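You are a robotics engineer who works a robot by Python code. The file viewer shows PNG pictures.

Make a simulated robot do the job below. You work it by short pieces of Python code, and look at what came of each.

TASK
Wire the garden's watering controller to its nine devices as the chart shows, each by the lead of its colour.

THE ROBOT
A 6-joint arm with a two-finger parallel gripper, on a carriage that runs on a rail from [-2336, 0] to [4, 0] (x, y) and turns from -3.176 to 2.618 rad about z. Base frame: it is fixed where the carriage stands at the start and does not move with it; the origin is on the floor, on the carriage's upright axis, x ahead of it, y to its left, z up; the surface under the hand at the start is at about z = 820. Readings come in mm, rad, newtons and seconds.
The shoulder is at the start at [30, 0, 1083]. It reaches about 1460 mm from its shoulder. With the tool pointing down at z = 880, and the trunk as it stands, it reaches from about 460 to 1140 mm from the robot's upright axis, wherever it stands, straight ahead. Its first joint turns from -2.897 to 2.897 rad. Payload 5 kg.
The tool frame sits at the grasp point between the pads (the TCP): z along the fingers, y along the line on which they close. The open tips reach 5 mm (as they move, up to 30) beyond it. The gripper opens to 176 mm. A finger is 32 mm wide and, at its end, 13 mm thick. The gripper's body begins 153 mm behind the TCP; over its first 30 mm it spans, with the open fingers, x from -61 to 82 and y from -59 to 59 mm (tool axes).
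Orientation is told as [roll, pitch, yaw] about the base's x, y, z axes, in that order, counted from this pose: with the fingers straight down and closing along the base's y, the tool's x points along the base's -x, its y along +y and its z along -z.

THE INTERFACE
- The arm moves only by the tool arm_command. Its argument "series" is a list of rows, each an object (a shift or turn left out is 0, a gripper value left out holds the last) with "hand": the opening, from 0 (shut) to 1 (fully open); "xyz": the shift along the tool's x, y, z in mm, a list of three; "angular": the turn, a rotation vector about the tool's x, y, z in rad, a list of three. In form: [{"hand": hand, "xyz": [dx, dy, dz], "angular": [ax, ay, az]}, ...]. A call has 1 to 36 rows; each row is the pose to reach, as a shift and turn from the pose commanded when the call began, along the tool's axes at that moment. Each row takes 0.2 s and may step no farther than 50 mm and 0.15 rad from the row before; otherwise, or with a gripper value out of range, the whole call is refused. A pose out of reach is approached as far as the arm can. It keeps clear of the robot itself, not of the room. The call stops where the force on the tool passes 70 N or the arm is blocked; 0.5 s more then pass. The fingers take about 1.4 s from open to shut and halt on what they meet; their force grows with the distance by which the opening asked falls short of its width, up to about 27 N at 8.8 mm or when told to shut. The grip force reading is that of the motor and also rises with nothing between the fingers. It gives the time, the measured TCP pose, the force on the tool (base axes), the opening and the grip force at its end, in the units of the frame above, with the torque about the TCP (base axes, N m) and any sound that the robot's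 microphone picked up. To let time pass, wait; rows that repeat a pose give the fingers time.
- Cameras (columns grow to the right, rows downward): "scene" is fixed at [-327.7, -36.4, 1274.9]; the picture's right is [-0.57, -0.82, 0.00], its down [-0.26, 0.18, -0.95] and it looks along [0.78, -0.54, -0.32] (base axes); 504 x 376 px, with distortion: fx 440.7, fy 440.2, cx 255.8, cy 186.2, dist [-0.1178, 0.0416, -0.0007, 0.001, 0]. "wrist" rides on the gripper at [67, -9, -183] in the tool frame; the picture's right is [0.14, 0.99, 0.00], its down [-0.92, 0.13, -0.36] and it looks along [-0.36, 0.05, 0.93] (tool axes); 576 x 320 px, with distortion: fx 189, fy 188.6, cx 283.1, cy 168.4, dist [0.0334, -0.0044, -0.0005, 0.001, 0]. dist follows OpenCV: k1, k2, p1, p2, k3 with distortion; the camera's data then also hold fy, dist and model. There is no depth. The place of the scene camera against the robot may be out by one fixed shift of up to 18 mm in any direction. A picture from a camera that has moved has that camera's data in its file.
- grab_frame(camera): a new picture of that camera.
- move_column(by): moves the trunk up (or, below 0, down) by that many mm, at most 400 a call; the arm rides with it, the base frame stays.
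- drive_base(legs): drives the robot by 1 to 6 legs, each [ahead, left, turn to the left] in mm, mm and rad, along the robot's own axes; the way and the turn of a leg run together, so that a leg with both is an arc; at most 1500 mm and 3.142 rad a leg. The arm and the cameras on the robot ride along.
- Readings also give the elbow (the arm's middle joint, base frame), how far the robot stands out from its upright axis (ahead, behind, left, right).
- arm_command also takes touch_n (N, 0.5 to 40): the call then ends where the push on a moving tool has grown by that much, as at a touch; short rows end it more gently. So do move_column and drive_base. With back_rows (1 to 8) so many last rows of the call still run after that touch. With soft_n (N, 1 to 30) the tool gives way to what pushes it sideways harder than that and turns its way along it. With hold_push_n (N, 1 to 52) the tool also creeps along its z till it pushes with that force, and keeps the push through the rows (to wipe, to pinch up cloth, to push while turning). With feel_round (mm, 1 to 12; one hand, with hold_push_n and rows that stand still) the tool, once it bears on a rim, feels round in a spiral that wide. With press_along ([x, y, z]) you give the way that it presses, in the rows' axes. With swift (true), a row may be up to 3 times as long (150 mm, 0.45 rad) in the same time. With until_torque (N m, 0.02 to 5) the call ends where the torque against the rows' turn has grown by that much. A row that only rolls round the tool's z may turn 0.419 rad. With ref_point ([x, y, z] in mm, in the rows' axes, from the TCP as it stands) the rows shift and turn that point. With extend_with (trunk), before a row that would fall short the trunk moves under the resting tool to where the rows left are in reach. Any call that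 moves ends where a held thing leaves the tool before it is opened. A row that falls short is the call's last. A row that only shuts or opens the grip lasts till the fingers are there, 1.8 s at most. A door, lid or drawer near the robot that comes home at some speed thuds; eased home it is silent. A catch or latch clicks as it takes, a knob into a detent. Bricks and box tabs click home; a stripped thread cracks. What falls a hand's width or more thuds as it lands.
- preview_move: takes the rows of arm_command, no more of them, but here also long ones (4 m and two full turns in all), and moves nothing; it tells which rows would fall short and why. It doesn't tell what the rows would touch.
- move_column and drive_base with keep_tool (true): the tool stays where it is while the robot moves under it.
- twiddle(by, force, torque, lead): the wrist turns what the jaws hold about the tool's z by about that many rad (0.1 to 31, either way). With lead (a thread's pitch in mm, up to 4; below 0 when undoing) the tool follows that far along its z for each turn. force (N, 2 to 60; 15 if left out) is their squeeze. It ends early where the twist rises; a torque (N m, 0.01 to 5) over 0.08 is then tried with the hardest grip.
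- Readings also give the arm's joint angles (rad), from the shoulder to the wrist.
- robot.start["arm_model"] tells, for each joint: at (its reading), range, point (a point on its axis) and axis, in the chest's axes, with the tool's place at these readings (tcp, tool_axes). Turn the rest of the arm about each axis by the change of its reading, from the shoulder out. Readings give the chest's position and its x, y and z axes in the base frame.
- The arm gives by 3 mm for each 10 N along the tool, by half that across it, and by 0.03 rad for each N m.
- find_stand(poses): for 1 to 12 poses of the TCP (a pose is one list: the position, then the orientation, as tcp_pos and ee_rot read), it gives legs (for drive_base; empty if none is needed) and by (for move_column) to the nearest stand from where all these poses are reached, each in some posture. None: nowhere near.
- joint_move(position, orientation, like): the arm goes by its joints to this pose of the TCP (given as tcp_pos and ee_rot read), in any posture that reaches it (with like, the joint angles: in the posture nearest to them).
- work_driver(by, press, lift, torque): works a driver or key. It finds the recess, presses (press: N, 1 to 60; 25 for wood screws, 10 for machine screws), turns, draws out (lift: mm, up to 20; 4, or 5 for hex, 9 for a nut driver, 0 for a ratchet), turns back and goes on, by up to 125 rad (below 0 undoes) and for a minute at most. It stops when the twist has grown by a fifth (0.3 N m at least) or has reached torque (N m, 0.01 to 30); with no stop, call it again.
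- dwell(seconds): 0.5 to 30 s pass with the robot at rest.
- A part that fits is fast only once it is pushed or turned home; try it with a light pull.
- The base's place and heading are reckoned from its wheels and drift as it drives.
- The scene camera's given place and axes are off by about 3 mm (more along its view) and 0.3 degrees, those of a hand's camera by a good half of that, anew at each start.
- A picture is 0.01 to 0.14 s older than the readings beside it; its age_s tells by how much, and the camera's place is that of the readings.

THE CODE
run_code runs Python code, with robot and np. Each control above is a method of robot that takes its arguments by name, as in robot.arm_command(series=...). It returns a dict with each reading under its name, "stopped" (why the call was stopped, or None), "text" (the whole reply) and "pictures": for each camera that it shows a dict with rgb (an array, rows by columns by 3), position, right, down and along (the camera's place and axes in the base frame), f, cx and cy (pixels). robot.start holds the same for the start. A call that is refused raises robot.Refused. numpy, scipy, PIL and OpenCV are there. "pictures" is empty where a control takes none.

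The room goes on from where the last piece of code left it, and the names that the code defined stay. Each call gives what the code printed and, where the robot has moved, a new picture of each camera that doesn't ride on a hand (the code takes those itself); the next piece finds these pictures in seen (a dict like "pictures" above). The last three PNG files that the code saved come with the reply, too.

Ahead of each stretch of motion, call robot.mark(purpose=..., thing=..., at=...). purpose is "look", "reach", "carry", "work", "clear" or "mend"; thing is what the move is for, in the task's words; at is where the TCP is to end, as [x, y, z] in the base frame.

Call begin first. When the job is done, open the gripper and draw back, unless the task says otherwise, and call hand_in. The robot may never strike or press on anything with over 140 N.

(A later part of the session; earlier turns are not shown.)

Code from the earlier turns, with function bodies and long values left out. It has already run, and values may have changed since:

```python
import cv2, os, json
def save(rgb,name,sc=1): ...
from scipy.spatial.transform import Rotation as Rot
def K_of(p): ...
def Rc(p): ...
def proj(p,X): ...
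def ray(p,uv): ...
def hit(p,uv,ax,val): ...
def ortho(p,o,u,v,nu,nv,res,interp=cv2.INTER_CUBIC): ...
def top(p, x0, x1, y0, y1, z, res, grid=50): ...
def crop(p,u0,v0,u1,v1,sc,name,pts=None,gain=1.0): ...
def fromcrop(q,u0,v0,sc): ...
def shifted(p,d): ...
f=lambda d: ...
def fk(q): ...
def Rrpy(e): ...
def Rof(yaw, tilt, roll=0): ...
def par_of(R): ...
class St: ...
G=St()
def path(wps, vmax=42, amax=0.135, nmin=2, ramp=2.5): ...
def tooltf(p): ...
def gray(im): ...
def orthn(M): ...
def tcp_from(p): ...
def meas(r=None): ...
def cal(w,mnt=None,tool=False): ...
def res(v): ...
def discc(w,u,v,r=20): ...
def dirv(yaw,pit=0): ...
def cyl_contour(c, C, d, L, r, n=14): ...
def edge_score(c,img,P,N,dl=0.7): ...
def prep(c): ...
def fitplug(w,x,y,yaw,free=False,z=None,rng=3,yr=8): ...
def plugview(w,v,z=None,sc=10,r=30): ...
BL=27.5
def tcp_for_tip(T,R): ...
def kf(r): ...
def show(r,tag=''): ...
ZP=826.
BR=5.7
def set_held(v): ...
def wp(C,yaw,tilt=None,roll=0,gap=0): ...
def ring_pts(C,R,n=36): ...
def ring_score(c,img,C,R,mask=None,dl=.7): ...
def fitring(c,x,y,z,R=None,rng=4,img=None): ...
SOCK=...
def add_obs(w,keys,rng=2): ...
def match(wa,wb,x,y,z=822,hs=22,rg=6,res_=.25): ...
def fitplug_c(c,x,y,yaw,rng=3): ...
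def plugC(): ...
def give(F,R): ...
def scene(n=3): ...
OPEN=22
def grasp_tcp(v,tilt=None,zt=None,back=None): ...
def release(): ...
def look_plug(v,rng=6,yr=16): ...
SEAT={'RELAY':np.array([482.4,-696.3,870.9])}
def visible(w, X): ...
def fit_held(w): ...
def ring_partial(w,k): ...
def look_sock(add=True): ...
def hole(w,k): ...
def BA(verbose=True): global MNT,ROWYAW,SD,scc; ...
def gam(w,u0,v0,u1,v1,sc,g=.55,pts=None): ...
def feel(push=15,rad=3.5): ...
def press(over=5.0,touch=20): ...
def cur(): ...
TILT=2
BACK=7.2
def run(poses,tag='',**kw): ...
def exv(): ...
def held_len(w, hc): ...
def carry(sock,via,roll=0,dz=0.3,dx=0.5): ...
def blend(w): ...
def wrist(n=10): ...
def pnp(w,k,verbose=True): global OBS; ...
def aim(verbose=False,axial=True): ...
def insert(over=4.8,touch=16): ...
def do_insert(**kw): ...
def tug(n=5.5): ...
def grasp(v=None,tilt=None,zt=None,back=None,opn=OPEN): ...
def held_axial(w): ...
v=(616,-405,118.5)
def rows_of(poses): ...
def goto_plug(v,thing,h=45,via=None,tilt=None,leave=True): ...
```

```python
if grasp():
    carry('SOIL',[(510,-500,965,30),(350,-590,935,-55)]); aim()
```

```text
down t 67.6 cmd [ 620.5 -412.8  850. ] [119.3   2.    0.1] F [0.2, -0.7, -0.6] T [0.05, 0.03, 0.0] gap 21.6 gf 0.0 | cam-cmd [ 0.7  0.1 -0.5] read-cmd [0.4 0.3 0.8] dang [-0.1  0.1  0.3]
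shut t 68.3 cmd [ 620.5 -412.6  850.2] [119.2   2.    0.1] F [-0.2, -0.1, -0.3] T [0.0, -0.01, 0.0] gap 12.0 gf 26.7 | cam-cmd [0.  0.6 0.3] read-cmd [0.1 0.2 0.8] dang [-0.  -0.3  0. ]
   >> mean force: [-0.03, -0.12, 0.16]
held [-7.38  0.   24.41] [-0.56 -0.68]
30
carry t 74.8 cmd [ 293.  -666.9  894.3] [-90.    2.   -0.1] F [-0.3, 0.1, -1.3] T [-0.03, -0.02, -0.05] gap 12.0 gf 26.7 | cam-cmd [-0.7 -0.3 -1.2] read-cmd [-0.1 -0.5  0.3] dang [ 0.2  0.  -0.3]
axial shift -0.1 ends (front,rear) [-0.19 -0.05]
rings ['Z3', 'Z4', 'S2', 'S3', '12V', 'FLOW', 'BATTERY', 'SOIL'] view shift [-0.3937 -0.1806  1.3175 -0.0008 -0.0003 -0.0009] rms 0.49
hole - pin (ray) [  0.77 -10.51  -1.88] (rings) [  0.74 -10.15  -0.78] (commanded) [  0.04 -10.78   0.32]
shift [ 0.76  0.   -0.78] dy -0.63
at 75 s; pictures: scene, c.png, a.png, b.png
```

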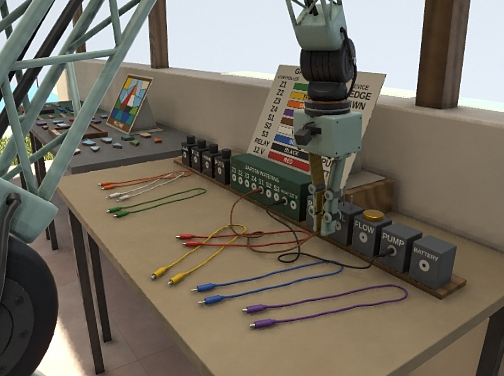

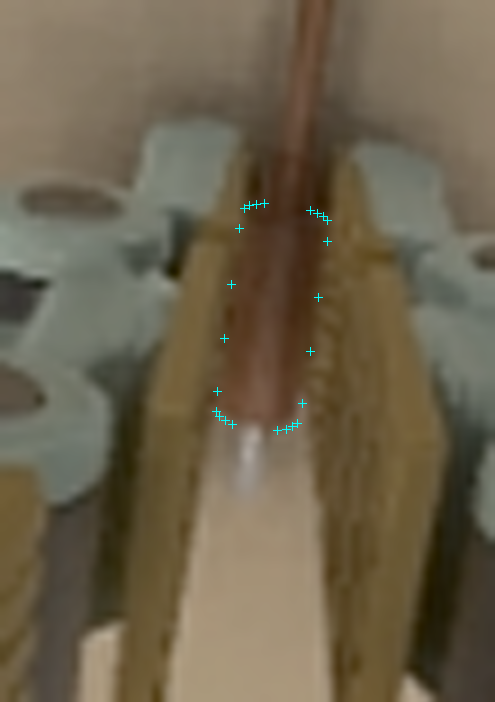

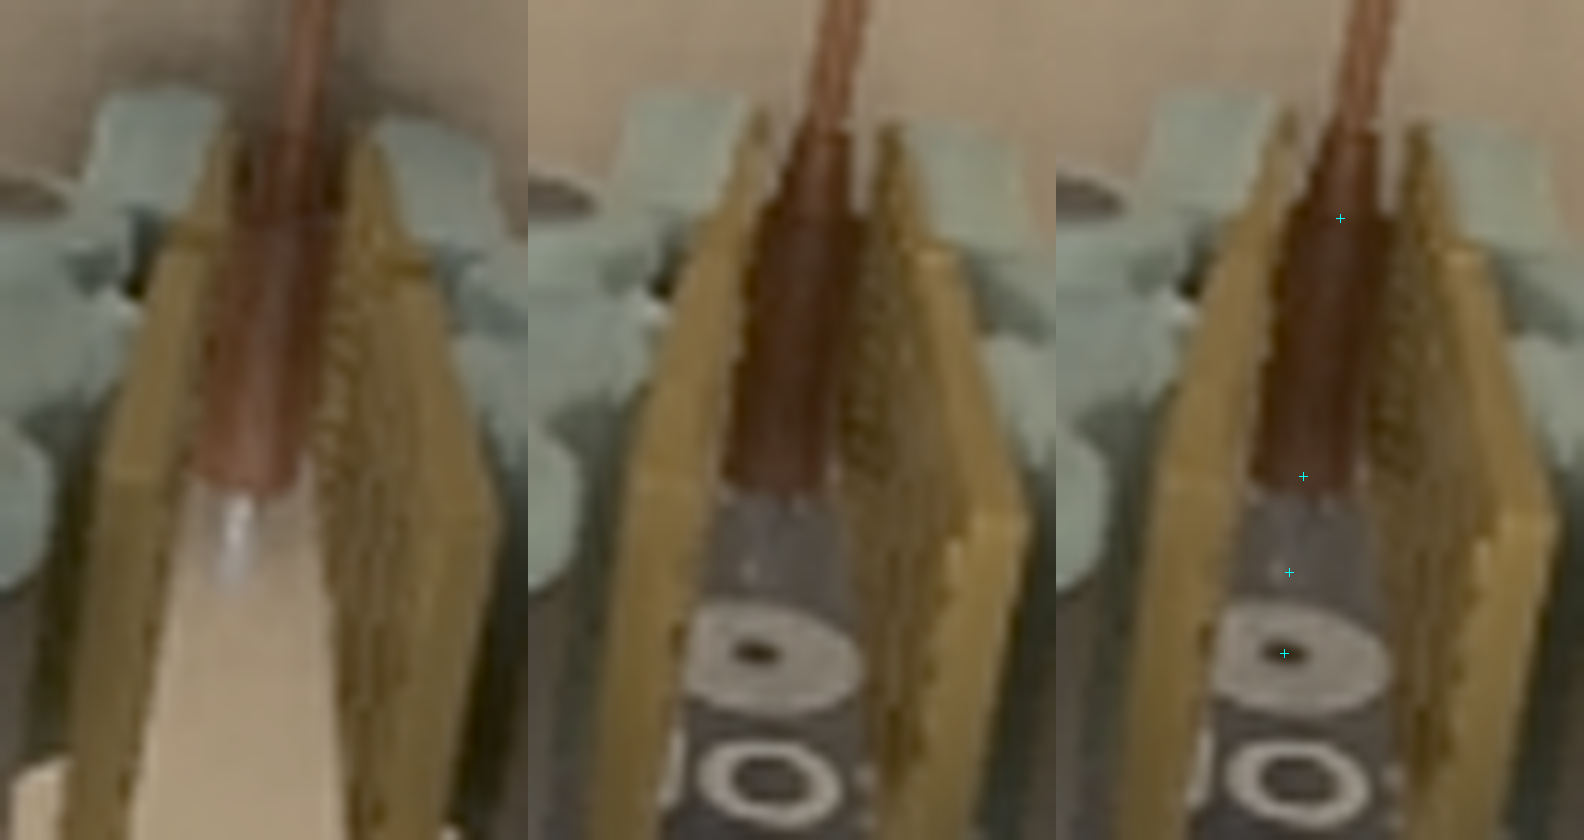

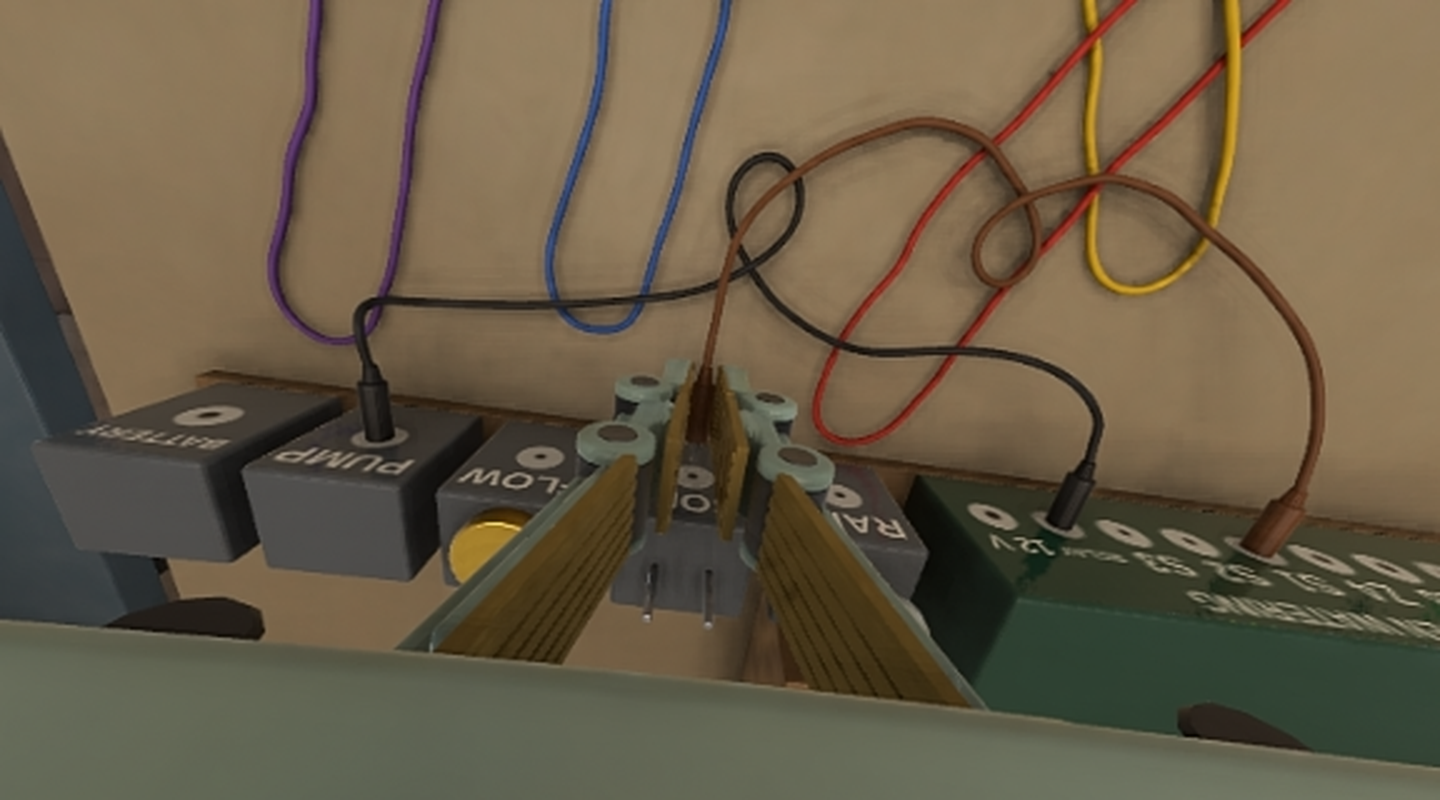

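```python
G.d[2]=0.0
do_insert()
```

```text
push t 77.0 cmd [ 293.7 -692.1  894.5] [-90.    2.   -0.1] F [1.3, 12.3, 4.0] T [0.27, -0.12, 0.03] gap 12.0 gf 26.6 | cam-cmd [0.5 3.8 1. ] read-cmd [-0.3  5.2  2.7] dang [ 0.3 -0.8  0.5]
   >> heard: snap
plug - socket [ 1.  14.6  1.1]
pull t 77.8 cmd [ 293.9 -686.1  895.5] [-90.    2.   -0.1] F [0.0, -4.6, -1.1] T [-0.01, -0.11, 0.04] gap 12.0 gf 26.5 | cam-cmd [-0.1 -1.4 -1.1] read-cmd [-0.3 -0.3  1.2] dang [ 0.1 -0.   0.3]
plug - socket [ 0.8 15.   0.5]
HOLDS
at 78 s; pictures: scene, a.png, b.png
```

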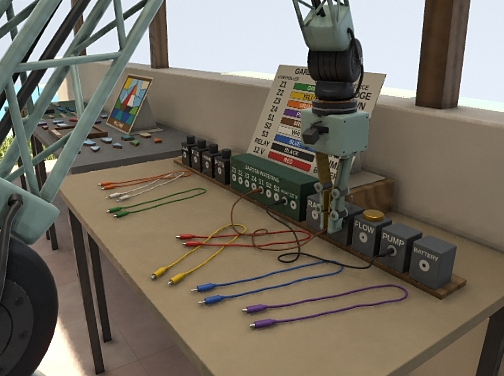

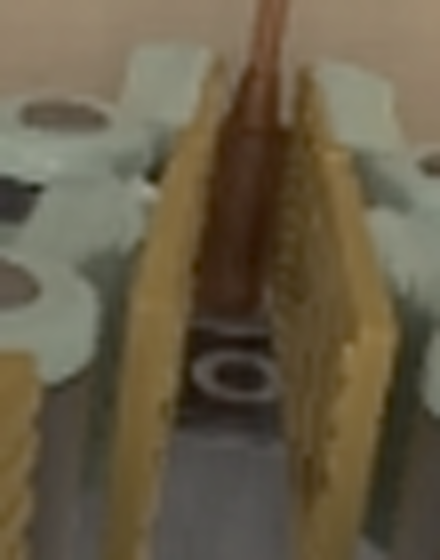

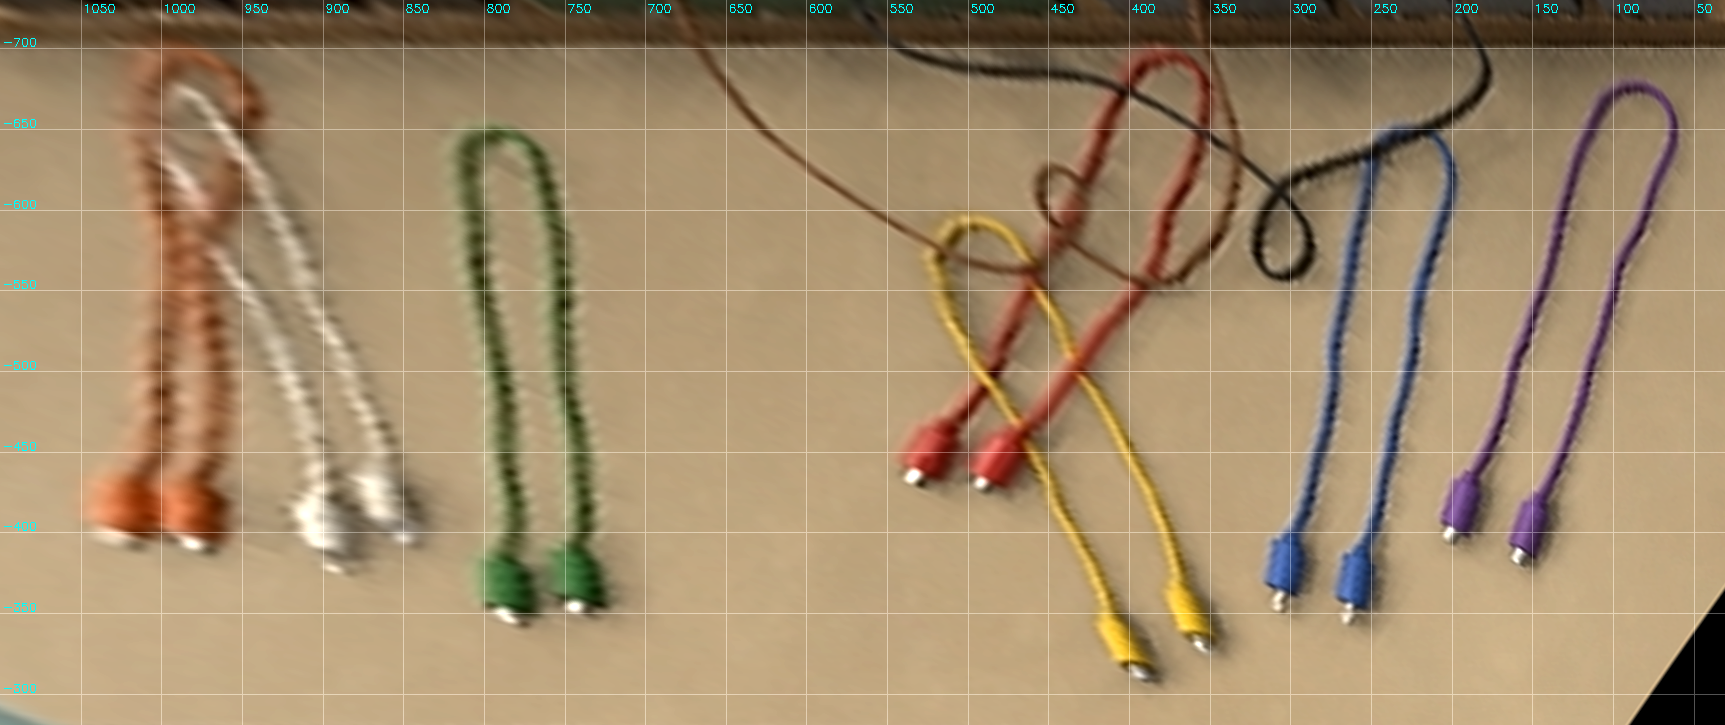

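```python
v=(479.5,-444.5,50.6); d=dirv(v[2])
goto_plug((v[0]+19*d[0],v[1]+19*d[1],v[2]),'red lead, first plug'); look_plug(v)
```

```text
open t 79.0 cmd [ 293.7 -686.5  895.4] [-90.   2.  -0.] F [0.1, 0.3, -0.4] T [0.02, -0.01, 0.01] gap 21.5 gf 0.0 | cam-cmd [-0.9 -1.6 -1.2] read-cmd [-0.  -0.7  0.9] dang [ 0.1 -0.1  0.1]
   >> mean force: [-0.17, -0.47, 0.24]
over t 83.9 cmd [ 486.9 -436.8  895.4] [50.6  2.1  0. ] F [1.5, 0.1, 0.3] T [0.01, -0.03, 0.0] gap 28.6 gf 0.0 | cam-cmd [ 0.4 -0.7  0. ] read-cmd [ 0.8 -0.6  0.7] dang [0.2 0.2 0.1]
plug [ 479.04 -444.66   50.74] 4.2
Traceback (most recent call last):
  File "code44", line 3, in <module>
    goto_plug((v[0]+19*d[0],v[1]+19*d[1],v[2]),'red lead, first plug'); look_plug(v)
                                                                        ~~~~~~~~~^^^
  File "code26", line 31, in look_plug
    save(np.hstack([a,b[:800,:800]]),'a.png'); save(G.w['rgb'],'b.png',2.5)
         ~~~~~~~~~^^^^^^^^^^^^^^^^^^
ValueError: all the input array dimensions except for the concatenation axis must match exactly, but along dimension 0, the array at index 0 has size 800 and the array at index 1 has size 799
at 84 s; pictures: scene
```

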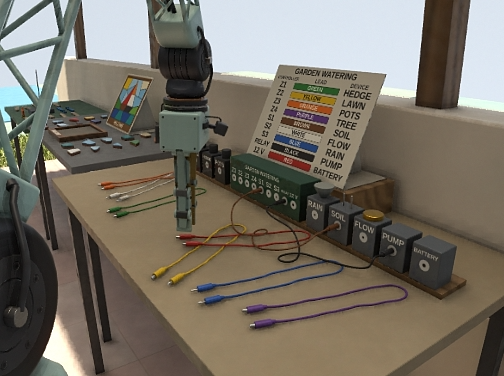

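```python
def look_plug(v,rng=6,yr=16,opn=OPEN,shift=0):
    G.v,s_=fitplug(G.w,*v,rng=rng,yr=yr); print('plug',G.v.round(2),round(s_,2))
    x1,y0=round(G.v[0])+80,round(G.v[1])-100
    a=plugview(G.w,G.v,sc=8,r=50); b=np.clip(top(cal(G.w),x1-162,x1,y0,y0+162,823.5,0.2,20)*1.3,0,255).astype(np.uint8)[:800,:800].copy()
    d=dirv(G.v[2])[:2]; n=np.array([-d[1],d[0]])
    for sh in {0,shift}:
        for sg in(1,-1):
            q=np.array([G.v[:2]+d*(t-BACK+sh)+n*sg*(opn/2+l) for t,l in((16,0),(16,13),(-16,13),(-16,0))])
            cv2.polylines(b,[np.c_[(x1-q[:,0])/.2,(q[:,1]-y0)/.2].astype(np.int32)],True,(0,255,255) if sh==0 else(255,255,255),1)
    save(np.hstack([a,b]),'a.png'); save(G.w['rgb'],'b.png',2.5)
look_plug(v,shift=19,opn=20)
```

```text
plug [ 479.04 -444.66   50.74] 4.2
at 84 s; pictures: a.png, b.png
```

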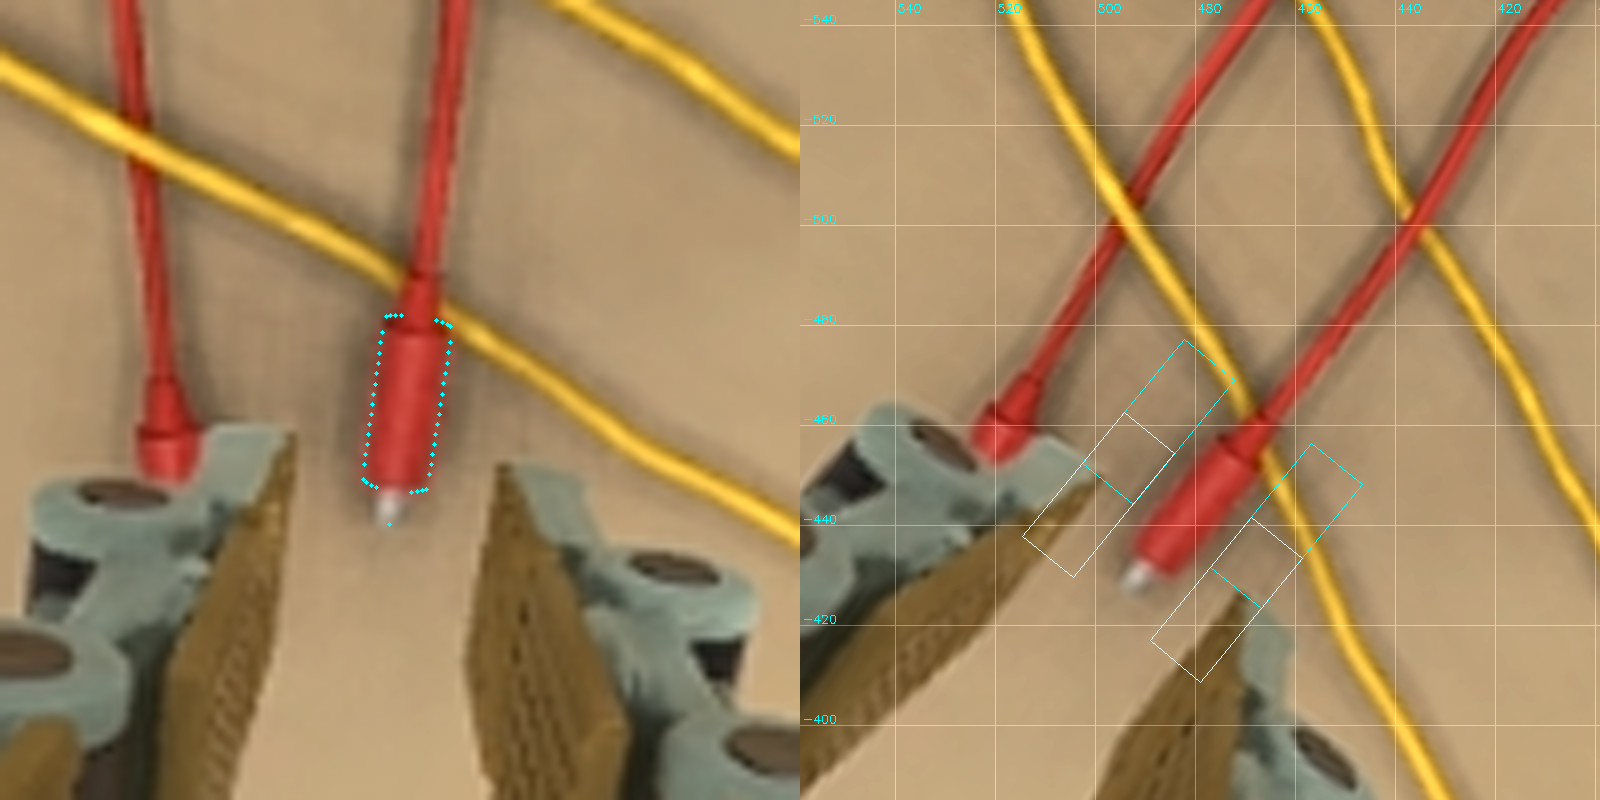

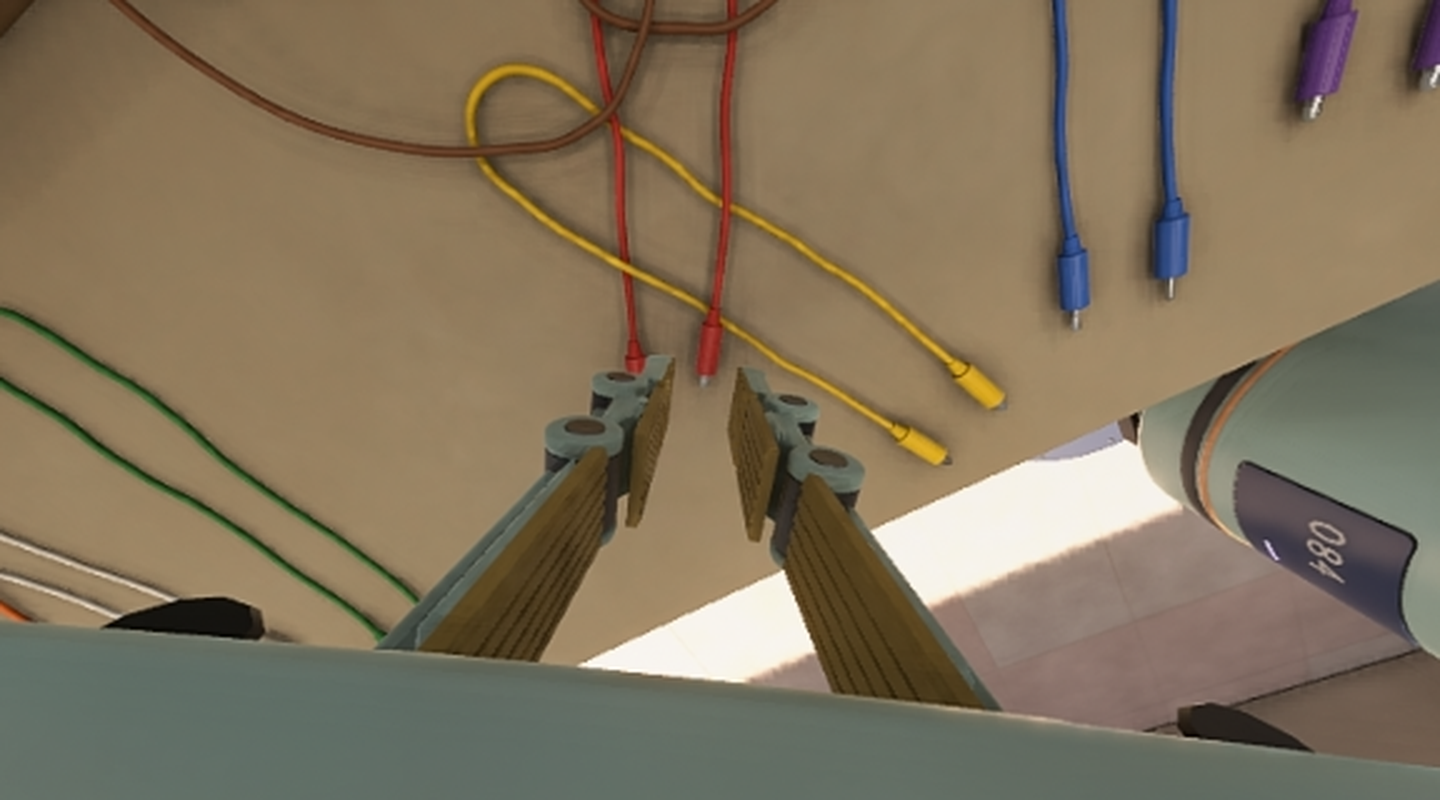

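```python
_path=path
def path(wps,**kw):
    P=_path(wps,**kw); gs=[G.gap]+[w[6] for w in wps]; out=[]; g=G.gap
    for i,(p,R,q) in enumerate(P):
        if abs(q-g)>=3.5 or (abs(gs[-1]-g)>=3.5 and abs(q-g)>.3): g=gs[-1] if abs(gs[-1]-g)<12 else q
        out.append((p,R,g))
    return out
v=G.v; d=dirv(v[2]); off=G.w['tcp']-G.w['cmd'][0]; g=grasp_tcp(v)-off*[1,1,.5]
robot.mark(purpose='reach',thing=G.thing,at=list(g))
P=path([[*(g+22*d+[0,0,14]),v[2],TILT,0,20],[*(g+21*d+[0,0,.3]),v[2],TILT,0,20],[*(g+12*d),v[2],TILT,0,20],[*g,v[2],TILT,0,20]],vmax=10,ramp=1.5)
print([ (round(p[2]-g[2],1),round((p-g)@d,1),q) for p,R,q in P])
r=run(P,'down')
G.w=wrist(); look_plug(v,rng=3,yr=8,opn=20)
print('in tool',G.w['R'].T@(np.r_[G.v[:2],ZP]-G.w['tcp']))
```

```text
[(np.float64(42.2), np.float64(19.8), 20), (np.float64(32.3), np.float64(21.1), 20), (np.float64(22.4), np.float64(21.8), 20), (np.float64(12.4), np.float64(22.0), 20), (np.float64(2.5), np.float64(21.5), 20), (np.float64(0.0), np.float64(13.3), 20), (np.float64(0.0), np.float64(3.3), 20), (np.float64(0.0), np.float64(0.0), 20)]
down t 86.0 cmd [ 473.8 -450.4  849.8] [50.7  2.   0. ] F [0.9, 0.0, 2.6] T [0.01, 0.02, -0.05] gap 19.9 gf 0.1 | cam-cmd [ 1.9 -0.1  0.6] read-cmd [ 0.3  0.9 -0. ] dang [0.1 0.  0.2]
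plug [ 478.99 -443.67   51.41] 3.96
in tool [-6.94048291  0.52692704 24.25046052]
at 86 s; pictures: scene, a.png, b.png
```

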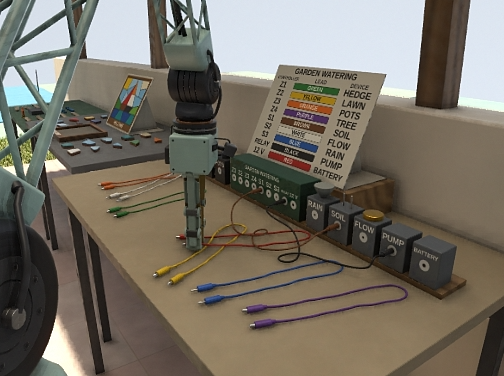

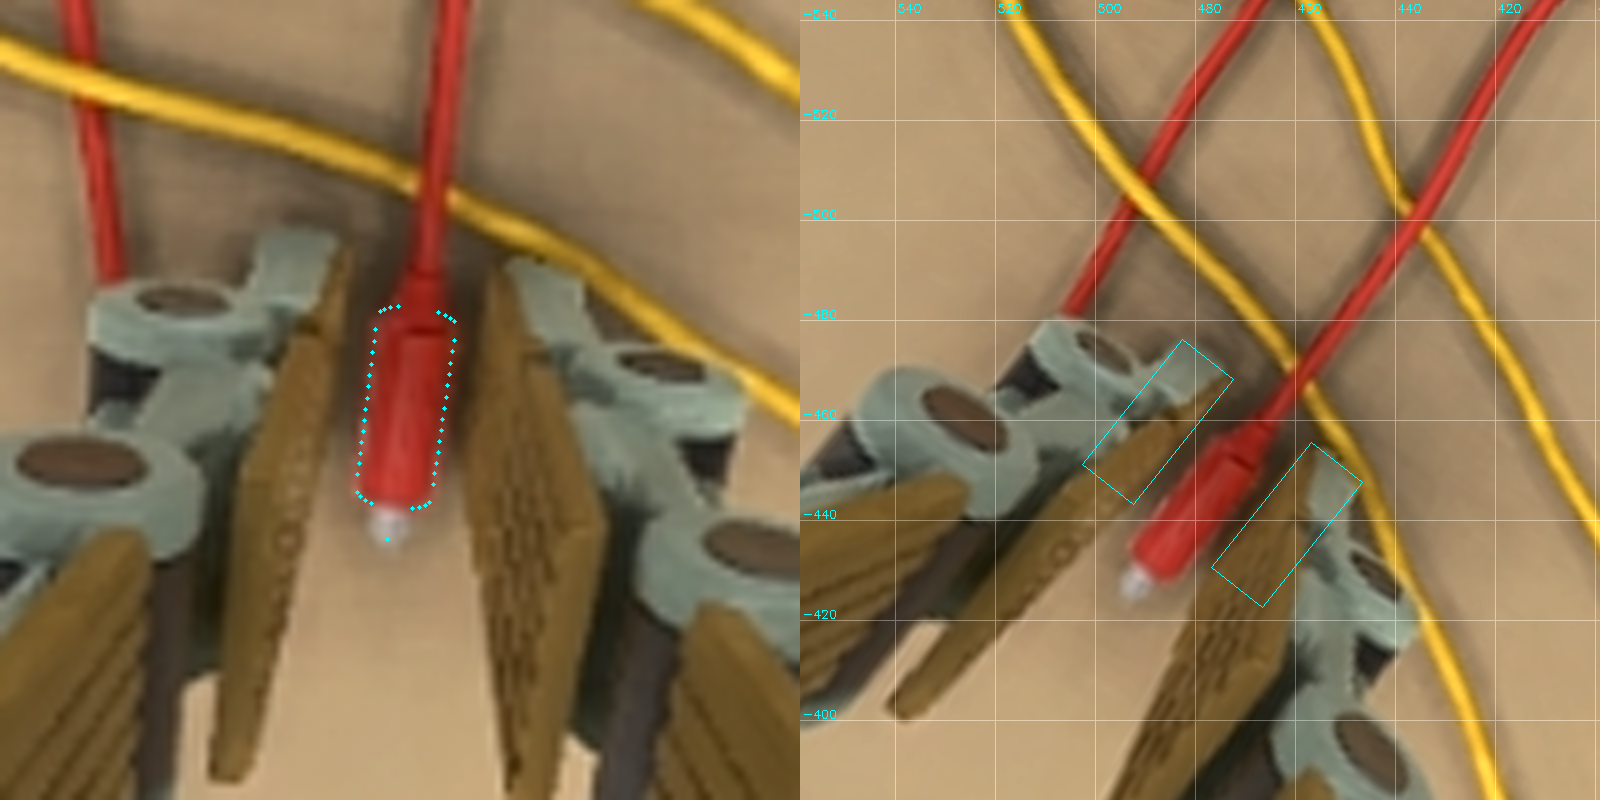

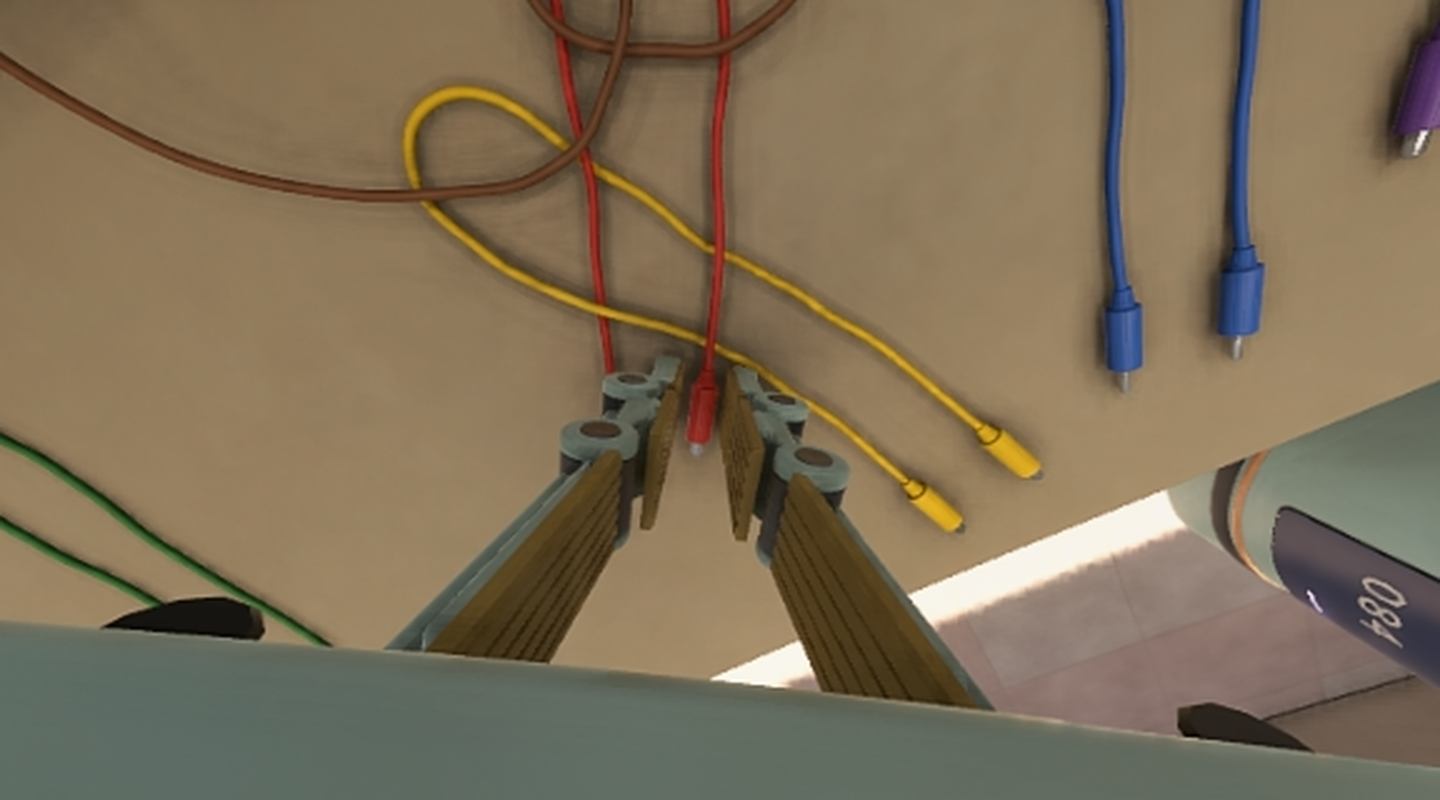

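```python
run([(G.p+[0,0,.8],G.R.copy(),0)],'shut')
w=wrist(); G.tilt=TILT; G.wg=w; G.hc=np.array([-7.1,0,23.9]); G.hd=exv(); print(held_len(w,G.hc))
if 11<G.r['finger_gap']<12.8:
    carry('12V',[(465,-535,925,-25)]); aim()
```

```text
shut t 87.0 cmd [ 473.9 -450.1  850.7] [50.8  2.   0. ] F [0.5, 0.3, 0.5] T [0.01, 0.0, 0.04] gap 11.9 gf 26.4 | cam-cmd [0.5 1.1 0.3] read-cmd [-0.3  0.2  0.3] dang [ 0.1 -0.   0.1]
[-0.62862549 -0.5890686 ]
22
carry t 91.8 cmd [ 448.3 -667.   894.2] [-89.9   2.    0.1] F [-0.2, 0.3, -0.3] T [-0.03, -0.03, 0.03] gap 11.9 gf 26.2 | cam-cmd [ 0.2  0.3 -0.5] read-cmd [ 1.2 -0.3 -0.3] dang [0.3 0.  0.3]
axial shift -0.4 ends (front,rear) [-0.35 -0.37]
rings ['POTS', 'Z1', 'Z2', 'Z3', 'Z4', 'S2', 'RAIN', 'FLOW', '12V'] view shift [-0.5676 -0.2343  0.5181 -0.0006  0.0005 -0.0004] rms 0.49
hole - pin (ray) [ -0.68 -11.52  -1.61] (rings) [ -0.97 -11.17  -0.4 ] (commanded) [ -0.99 -11.53  -0.07]
shift [-0.82  0.   -0.4 ] dy -0.36
at 92 s; pictures: scene, a.png, b.png
```

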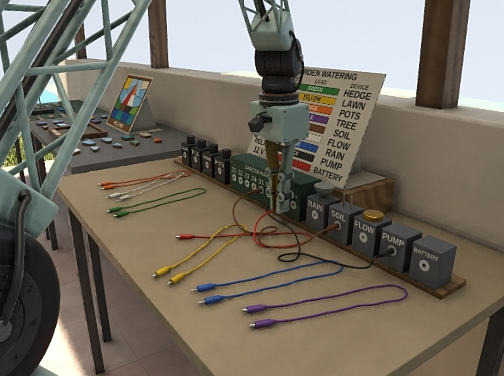

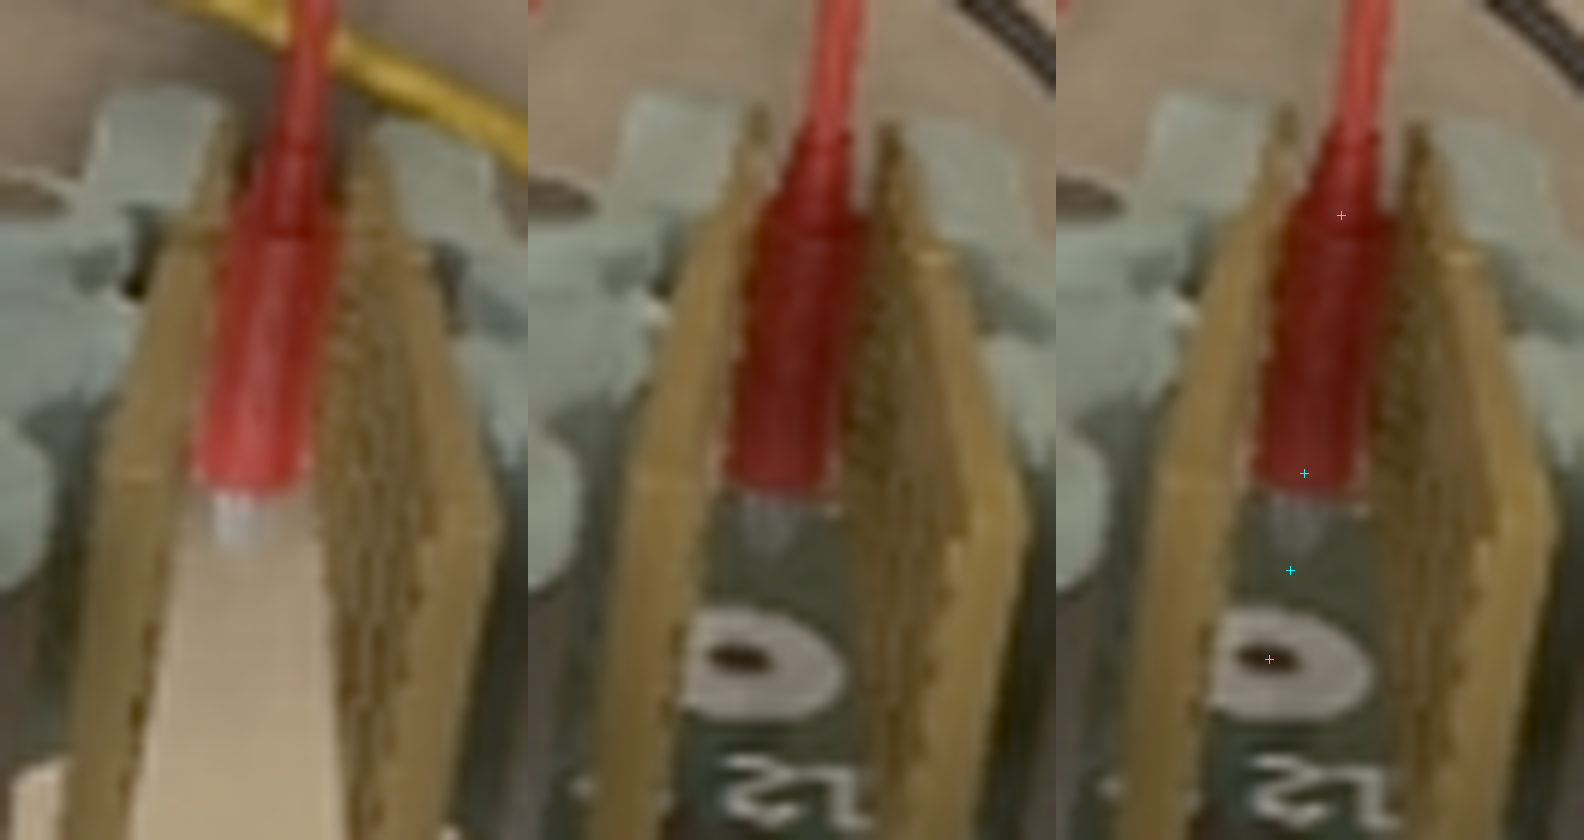

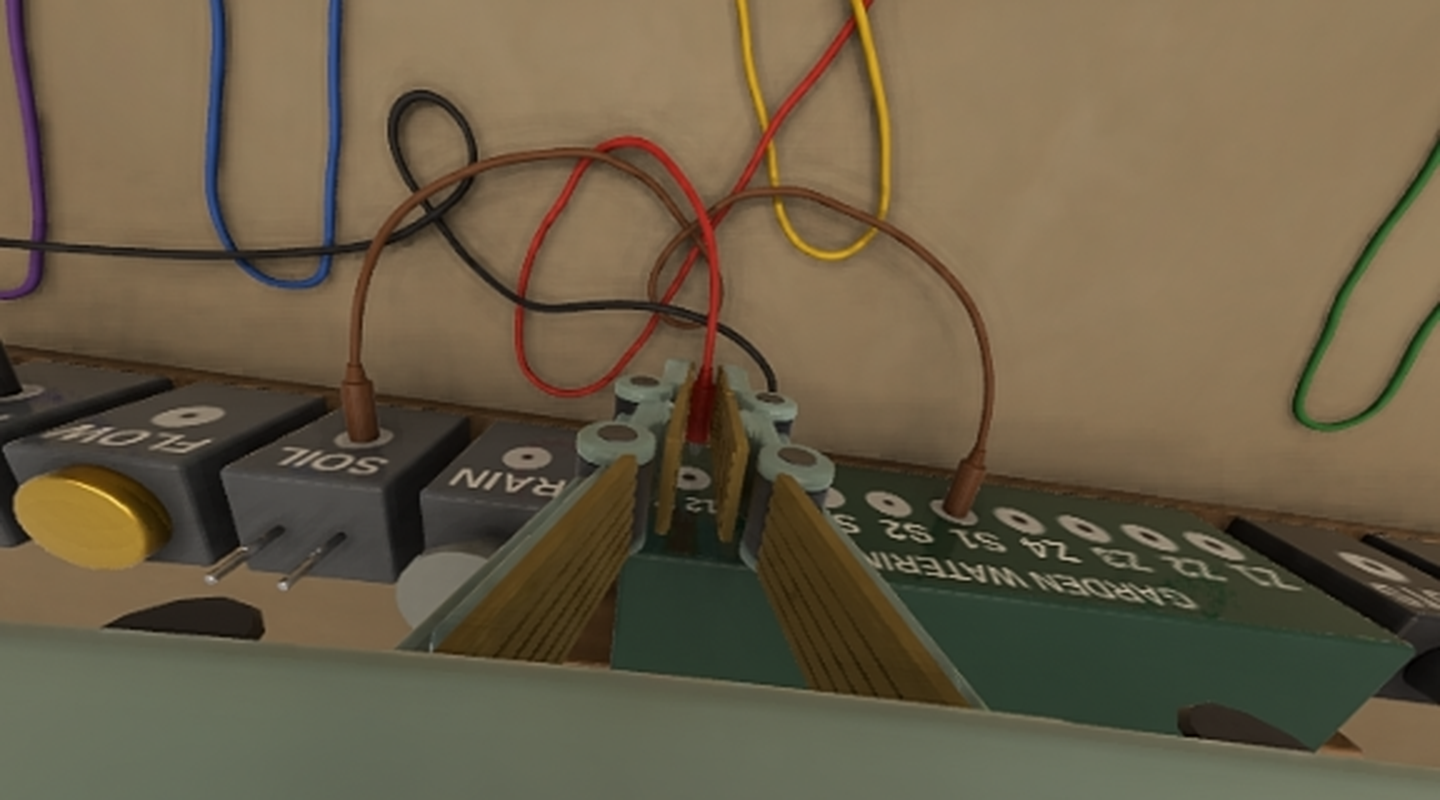

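```python
def aim(verbose=False,axial=True):
    w=G.w; k=G.sock; c=cal(w)
    if axial: held_axial(w)
    d,u=pnp(w,k,verbose); Rd=Rot.from_rotvec(d[3:]).as_matrix()
    tip=w['tcp']+w['R']@(G.hc+G.hd*(BL/2+11)); tipc=c['position']+d[:3]+Rd@(tip-c['position'])
    X=hit(c,u,1,SOCK[k][1])[0]; e=SOCK[k]-tipc; em=SOCK[k]-(G.p+G.R@(G.hc+G.hd*(BL/2+11)))
    print('hole - pin (ray)',(X-tip).round(2),'(rings)',e.round(2),'(commanded)',em.round(2))
    side=G.R[:,1]*np.sign(G.R[0,1]); up=np.array([-side[2],0,side[0]])
    G.d=side*(((X-tip)@side+e@side)/2)+up*(.6*(e@up)+.4*(em@up)+.45); G.d[1]=0; G.dy=em[1]-e[1]; print('shift',G.d.round(2),'dy',round(G.dy,2))
    pts=proj(c,[X,tip,w['tcp']+w['R']@(G.hc-G.hd*BL/2),w['tcp']+w['R']@(G.hc+G.hd*BL/2)])
    save(np.hstack([gam(G.wg,258,136,302,206,10,.7),gam(w,258,136,302,206,10,.7),gam(w,258,136,302,206,10,.7,pts=pts)]),'a.png'); save(w['rgb'],'b.png',2.5)
G.d[2]=0.2
do_insert()
```

```text
push t 94.0 cmd [ 447.3 -693.3  894.5] [-89.9   2.    0.1] F [2.7, 13.5, 3.4] T [0.29, -0.11, 0.05] gap 11.9 gf 26.3 | cam-cmd [-0.8  4.6  1.5] read-cmd [0.7 5.2 1.2] dang [-0.1 -0.7  0.3]
   >> heard: snap
plug - socket [ 0.7 14.6  1.4]
pull t 94.7 cmd [ 447.6 -687.2  895.1] [-89.9   2.    0.1] F [1.7, -1.1, 1.5] T [-0.08, -0.04, 0.05] gap 11.9 gf 26.4 | cam-cmd [-1.1 -0.7  0.7] read-cmd [ 0.5 -0.5  0.2] dang [-0.2  0.3  0.2]
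plug - socket [ 0.7 15.8  1.5]
at 95 s; pictures: scene, a.png, b.png
```

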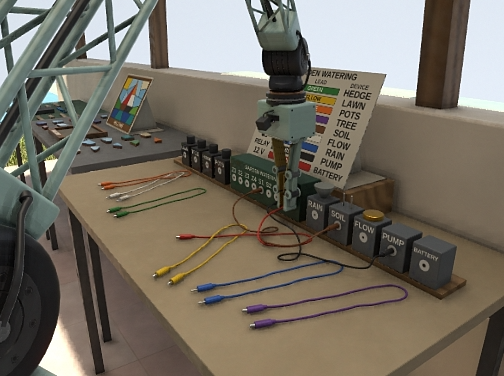

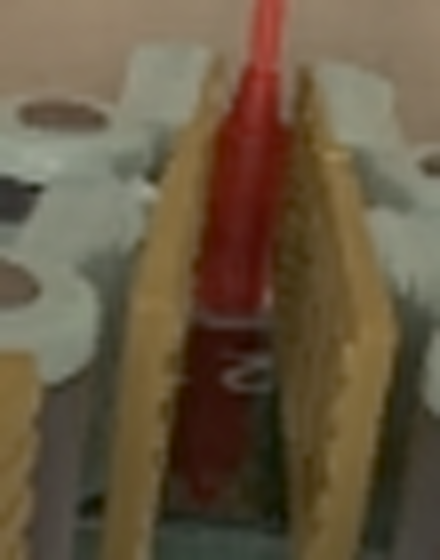

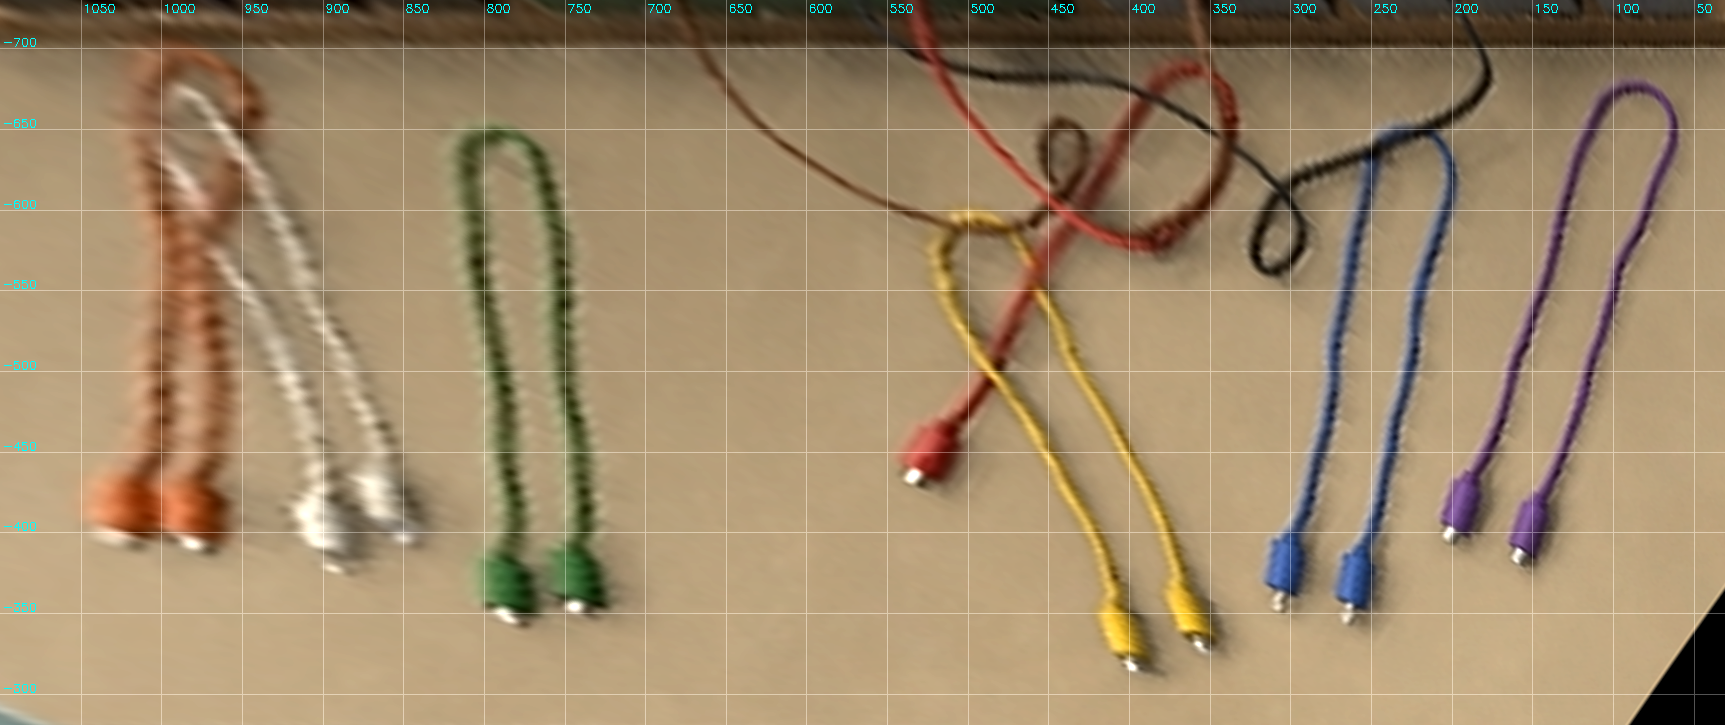

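```python
p=G.p+[0.2,1.0,0.2]
r=run([(p,G.R.copy(),0)]*3,'pull')
w=wrist(); save(np.hstack([gam(G.ws,258,150,302,206,12,.7),gam(w,258,150,302,206,12,.7)]),'a.png')
```

```text
pull t 95.4 cmd [ 447.8 -686.   895.3] [-89.9   2.    0.1] F [1.6, -7.6, 2.0] T [-0.22, -0.02, -0.02] gap 11.9 gf 26.7 | cam-cmd [-0.  -1.8  0.3] read-cmd [ 0.3 -1.6 -0.1] dang [-0.2  0.4  0.3]
   >> mean force: [1.62, -6.75, 1.72]
at 95 s; pictures: scene, a.png
```

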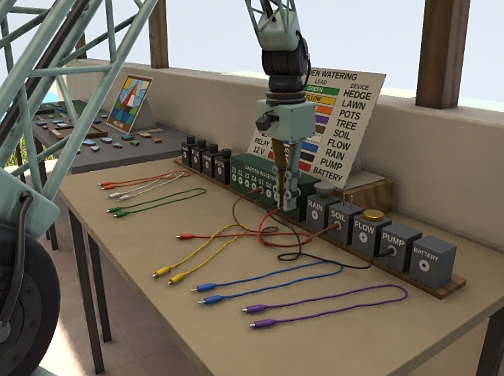

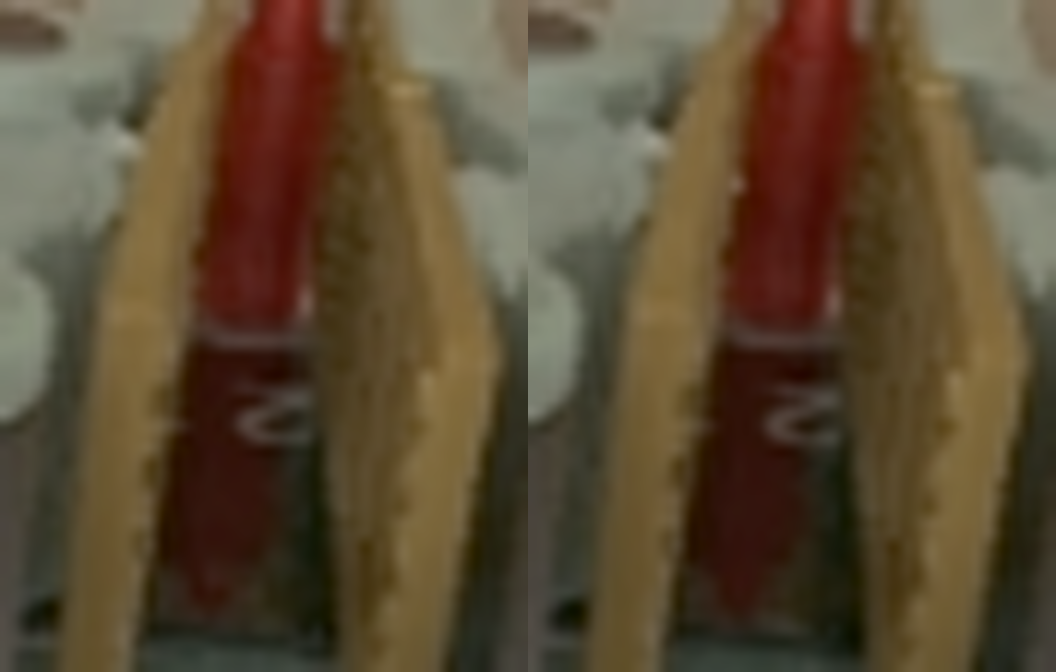

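```python
SEAT['12V']=None
tug.__defaults__=(6.8,)
v=(407,-337,106)
goto_plug(v,'yellow lead, first plug'); look_plug(v)
```

```text
open t 96.6 cmd [ 447.8 -686.3  895.3] [-90.    2.1   0.1] F [0.9, 0.1, 0.1] T [0.02, -0.01, 0.0] gap 21.5 gf 0.0 | cam-cmd [-0.1 -1.5  0.3] read-cmd [ 0.3 -1.3 -0.1] dang [-0.2  0.3  0.2]
   >> mean force: [-0.15, -0.45, 0.02]
over t 102.5 cmd [ 409.1 -345.2  895.9] [105.9   2.   -0. ] F [-0.7, 0.5, -0.1] T [0.02, -0.05, 0.02] gap 25.7 gf 0.1 | cam-cmd [ 0.5 -0.7 -0.2] read-cmd [-0.9  0.   1.9] dang [-0.2 -0.  -0.1]
plug [ 403.34 -335.58  109.08] 4.34
at 102 s; pictures: scene, a.png, b.png
```

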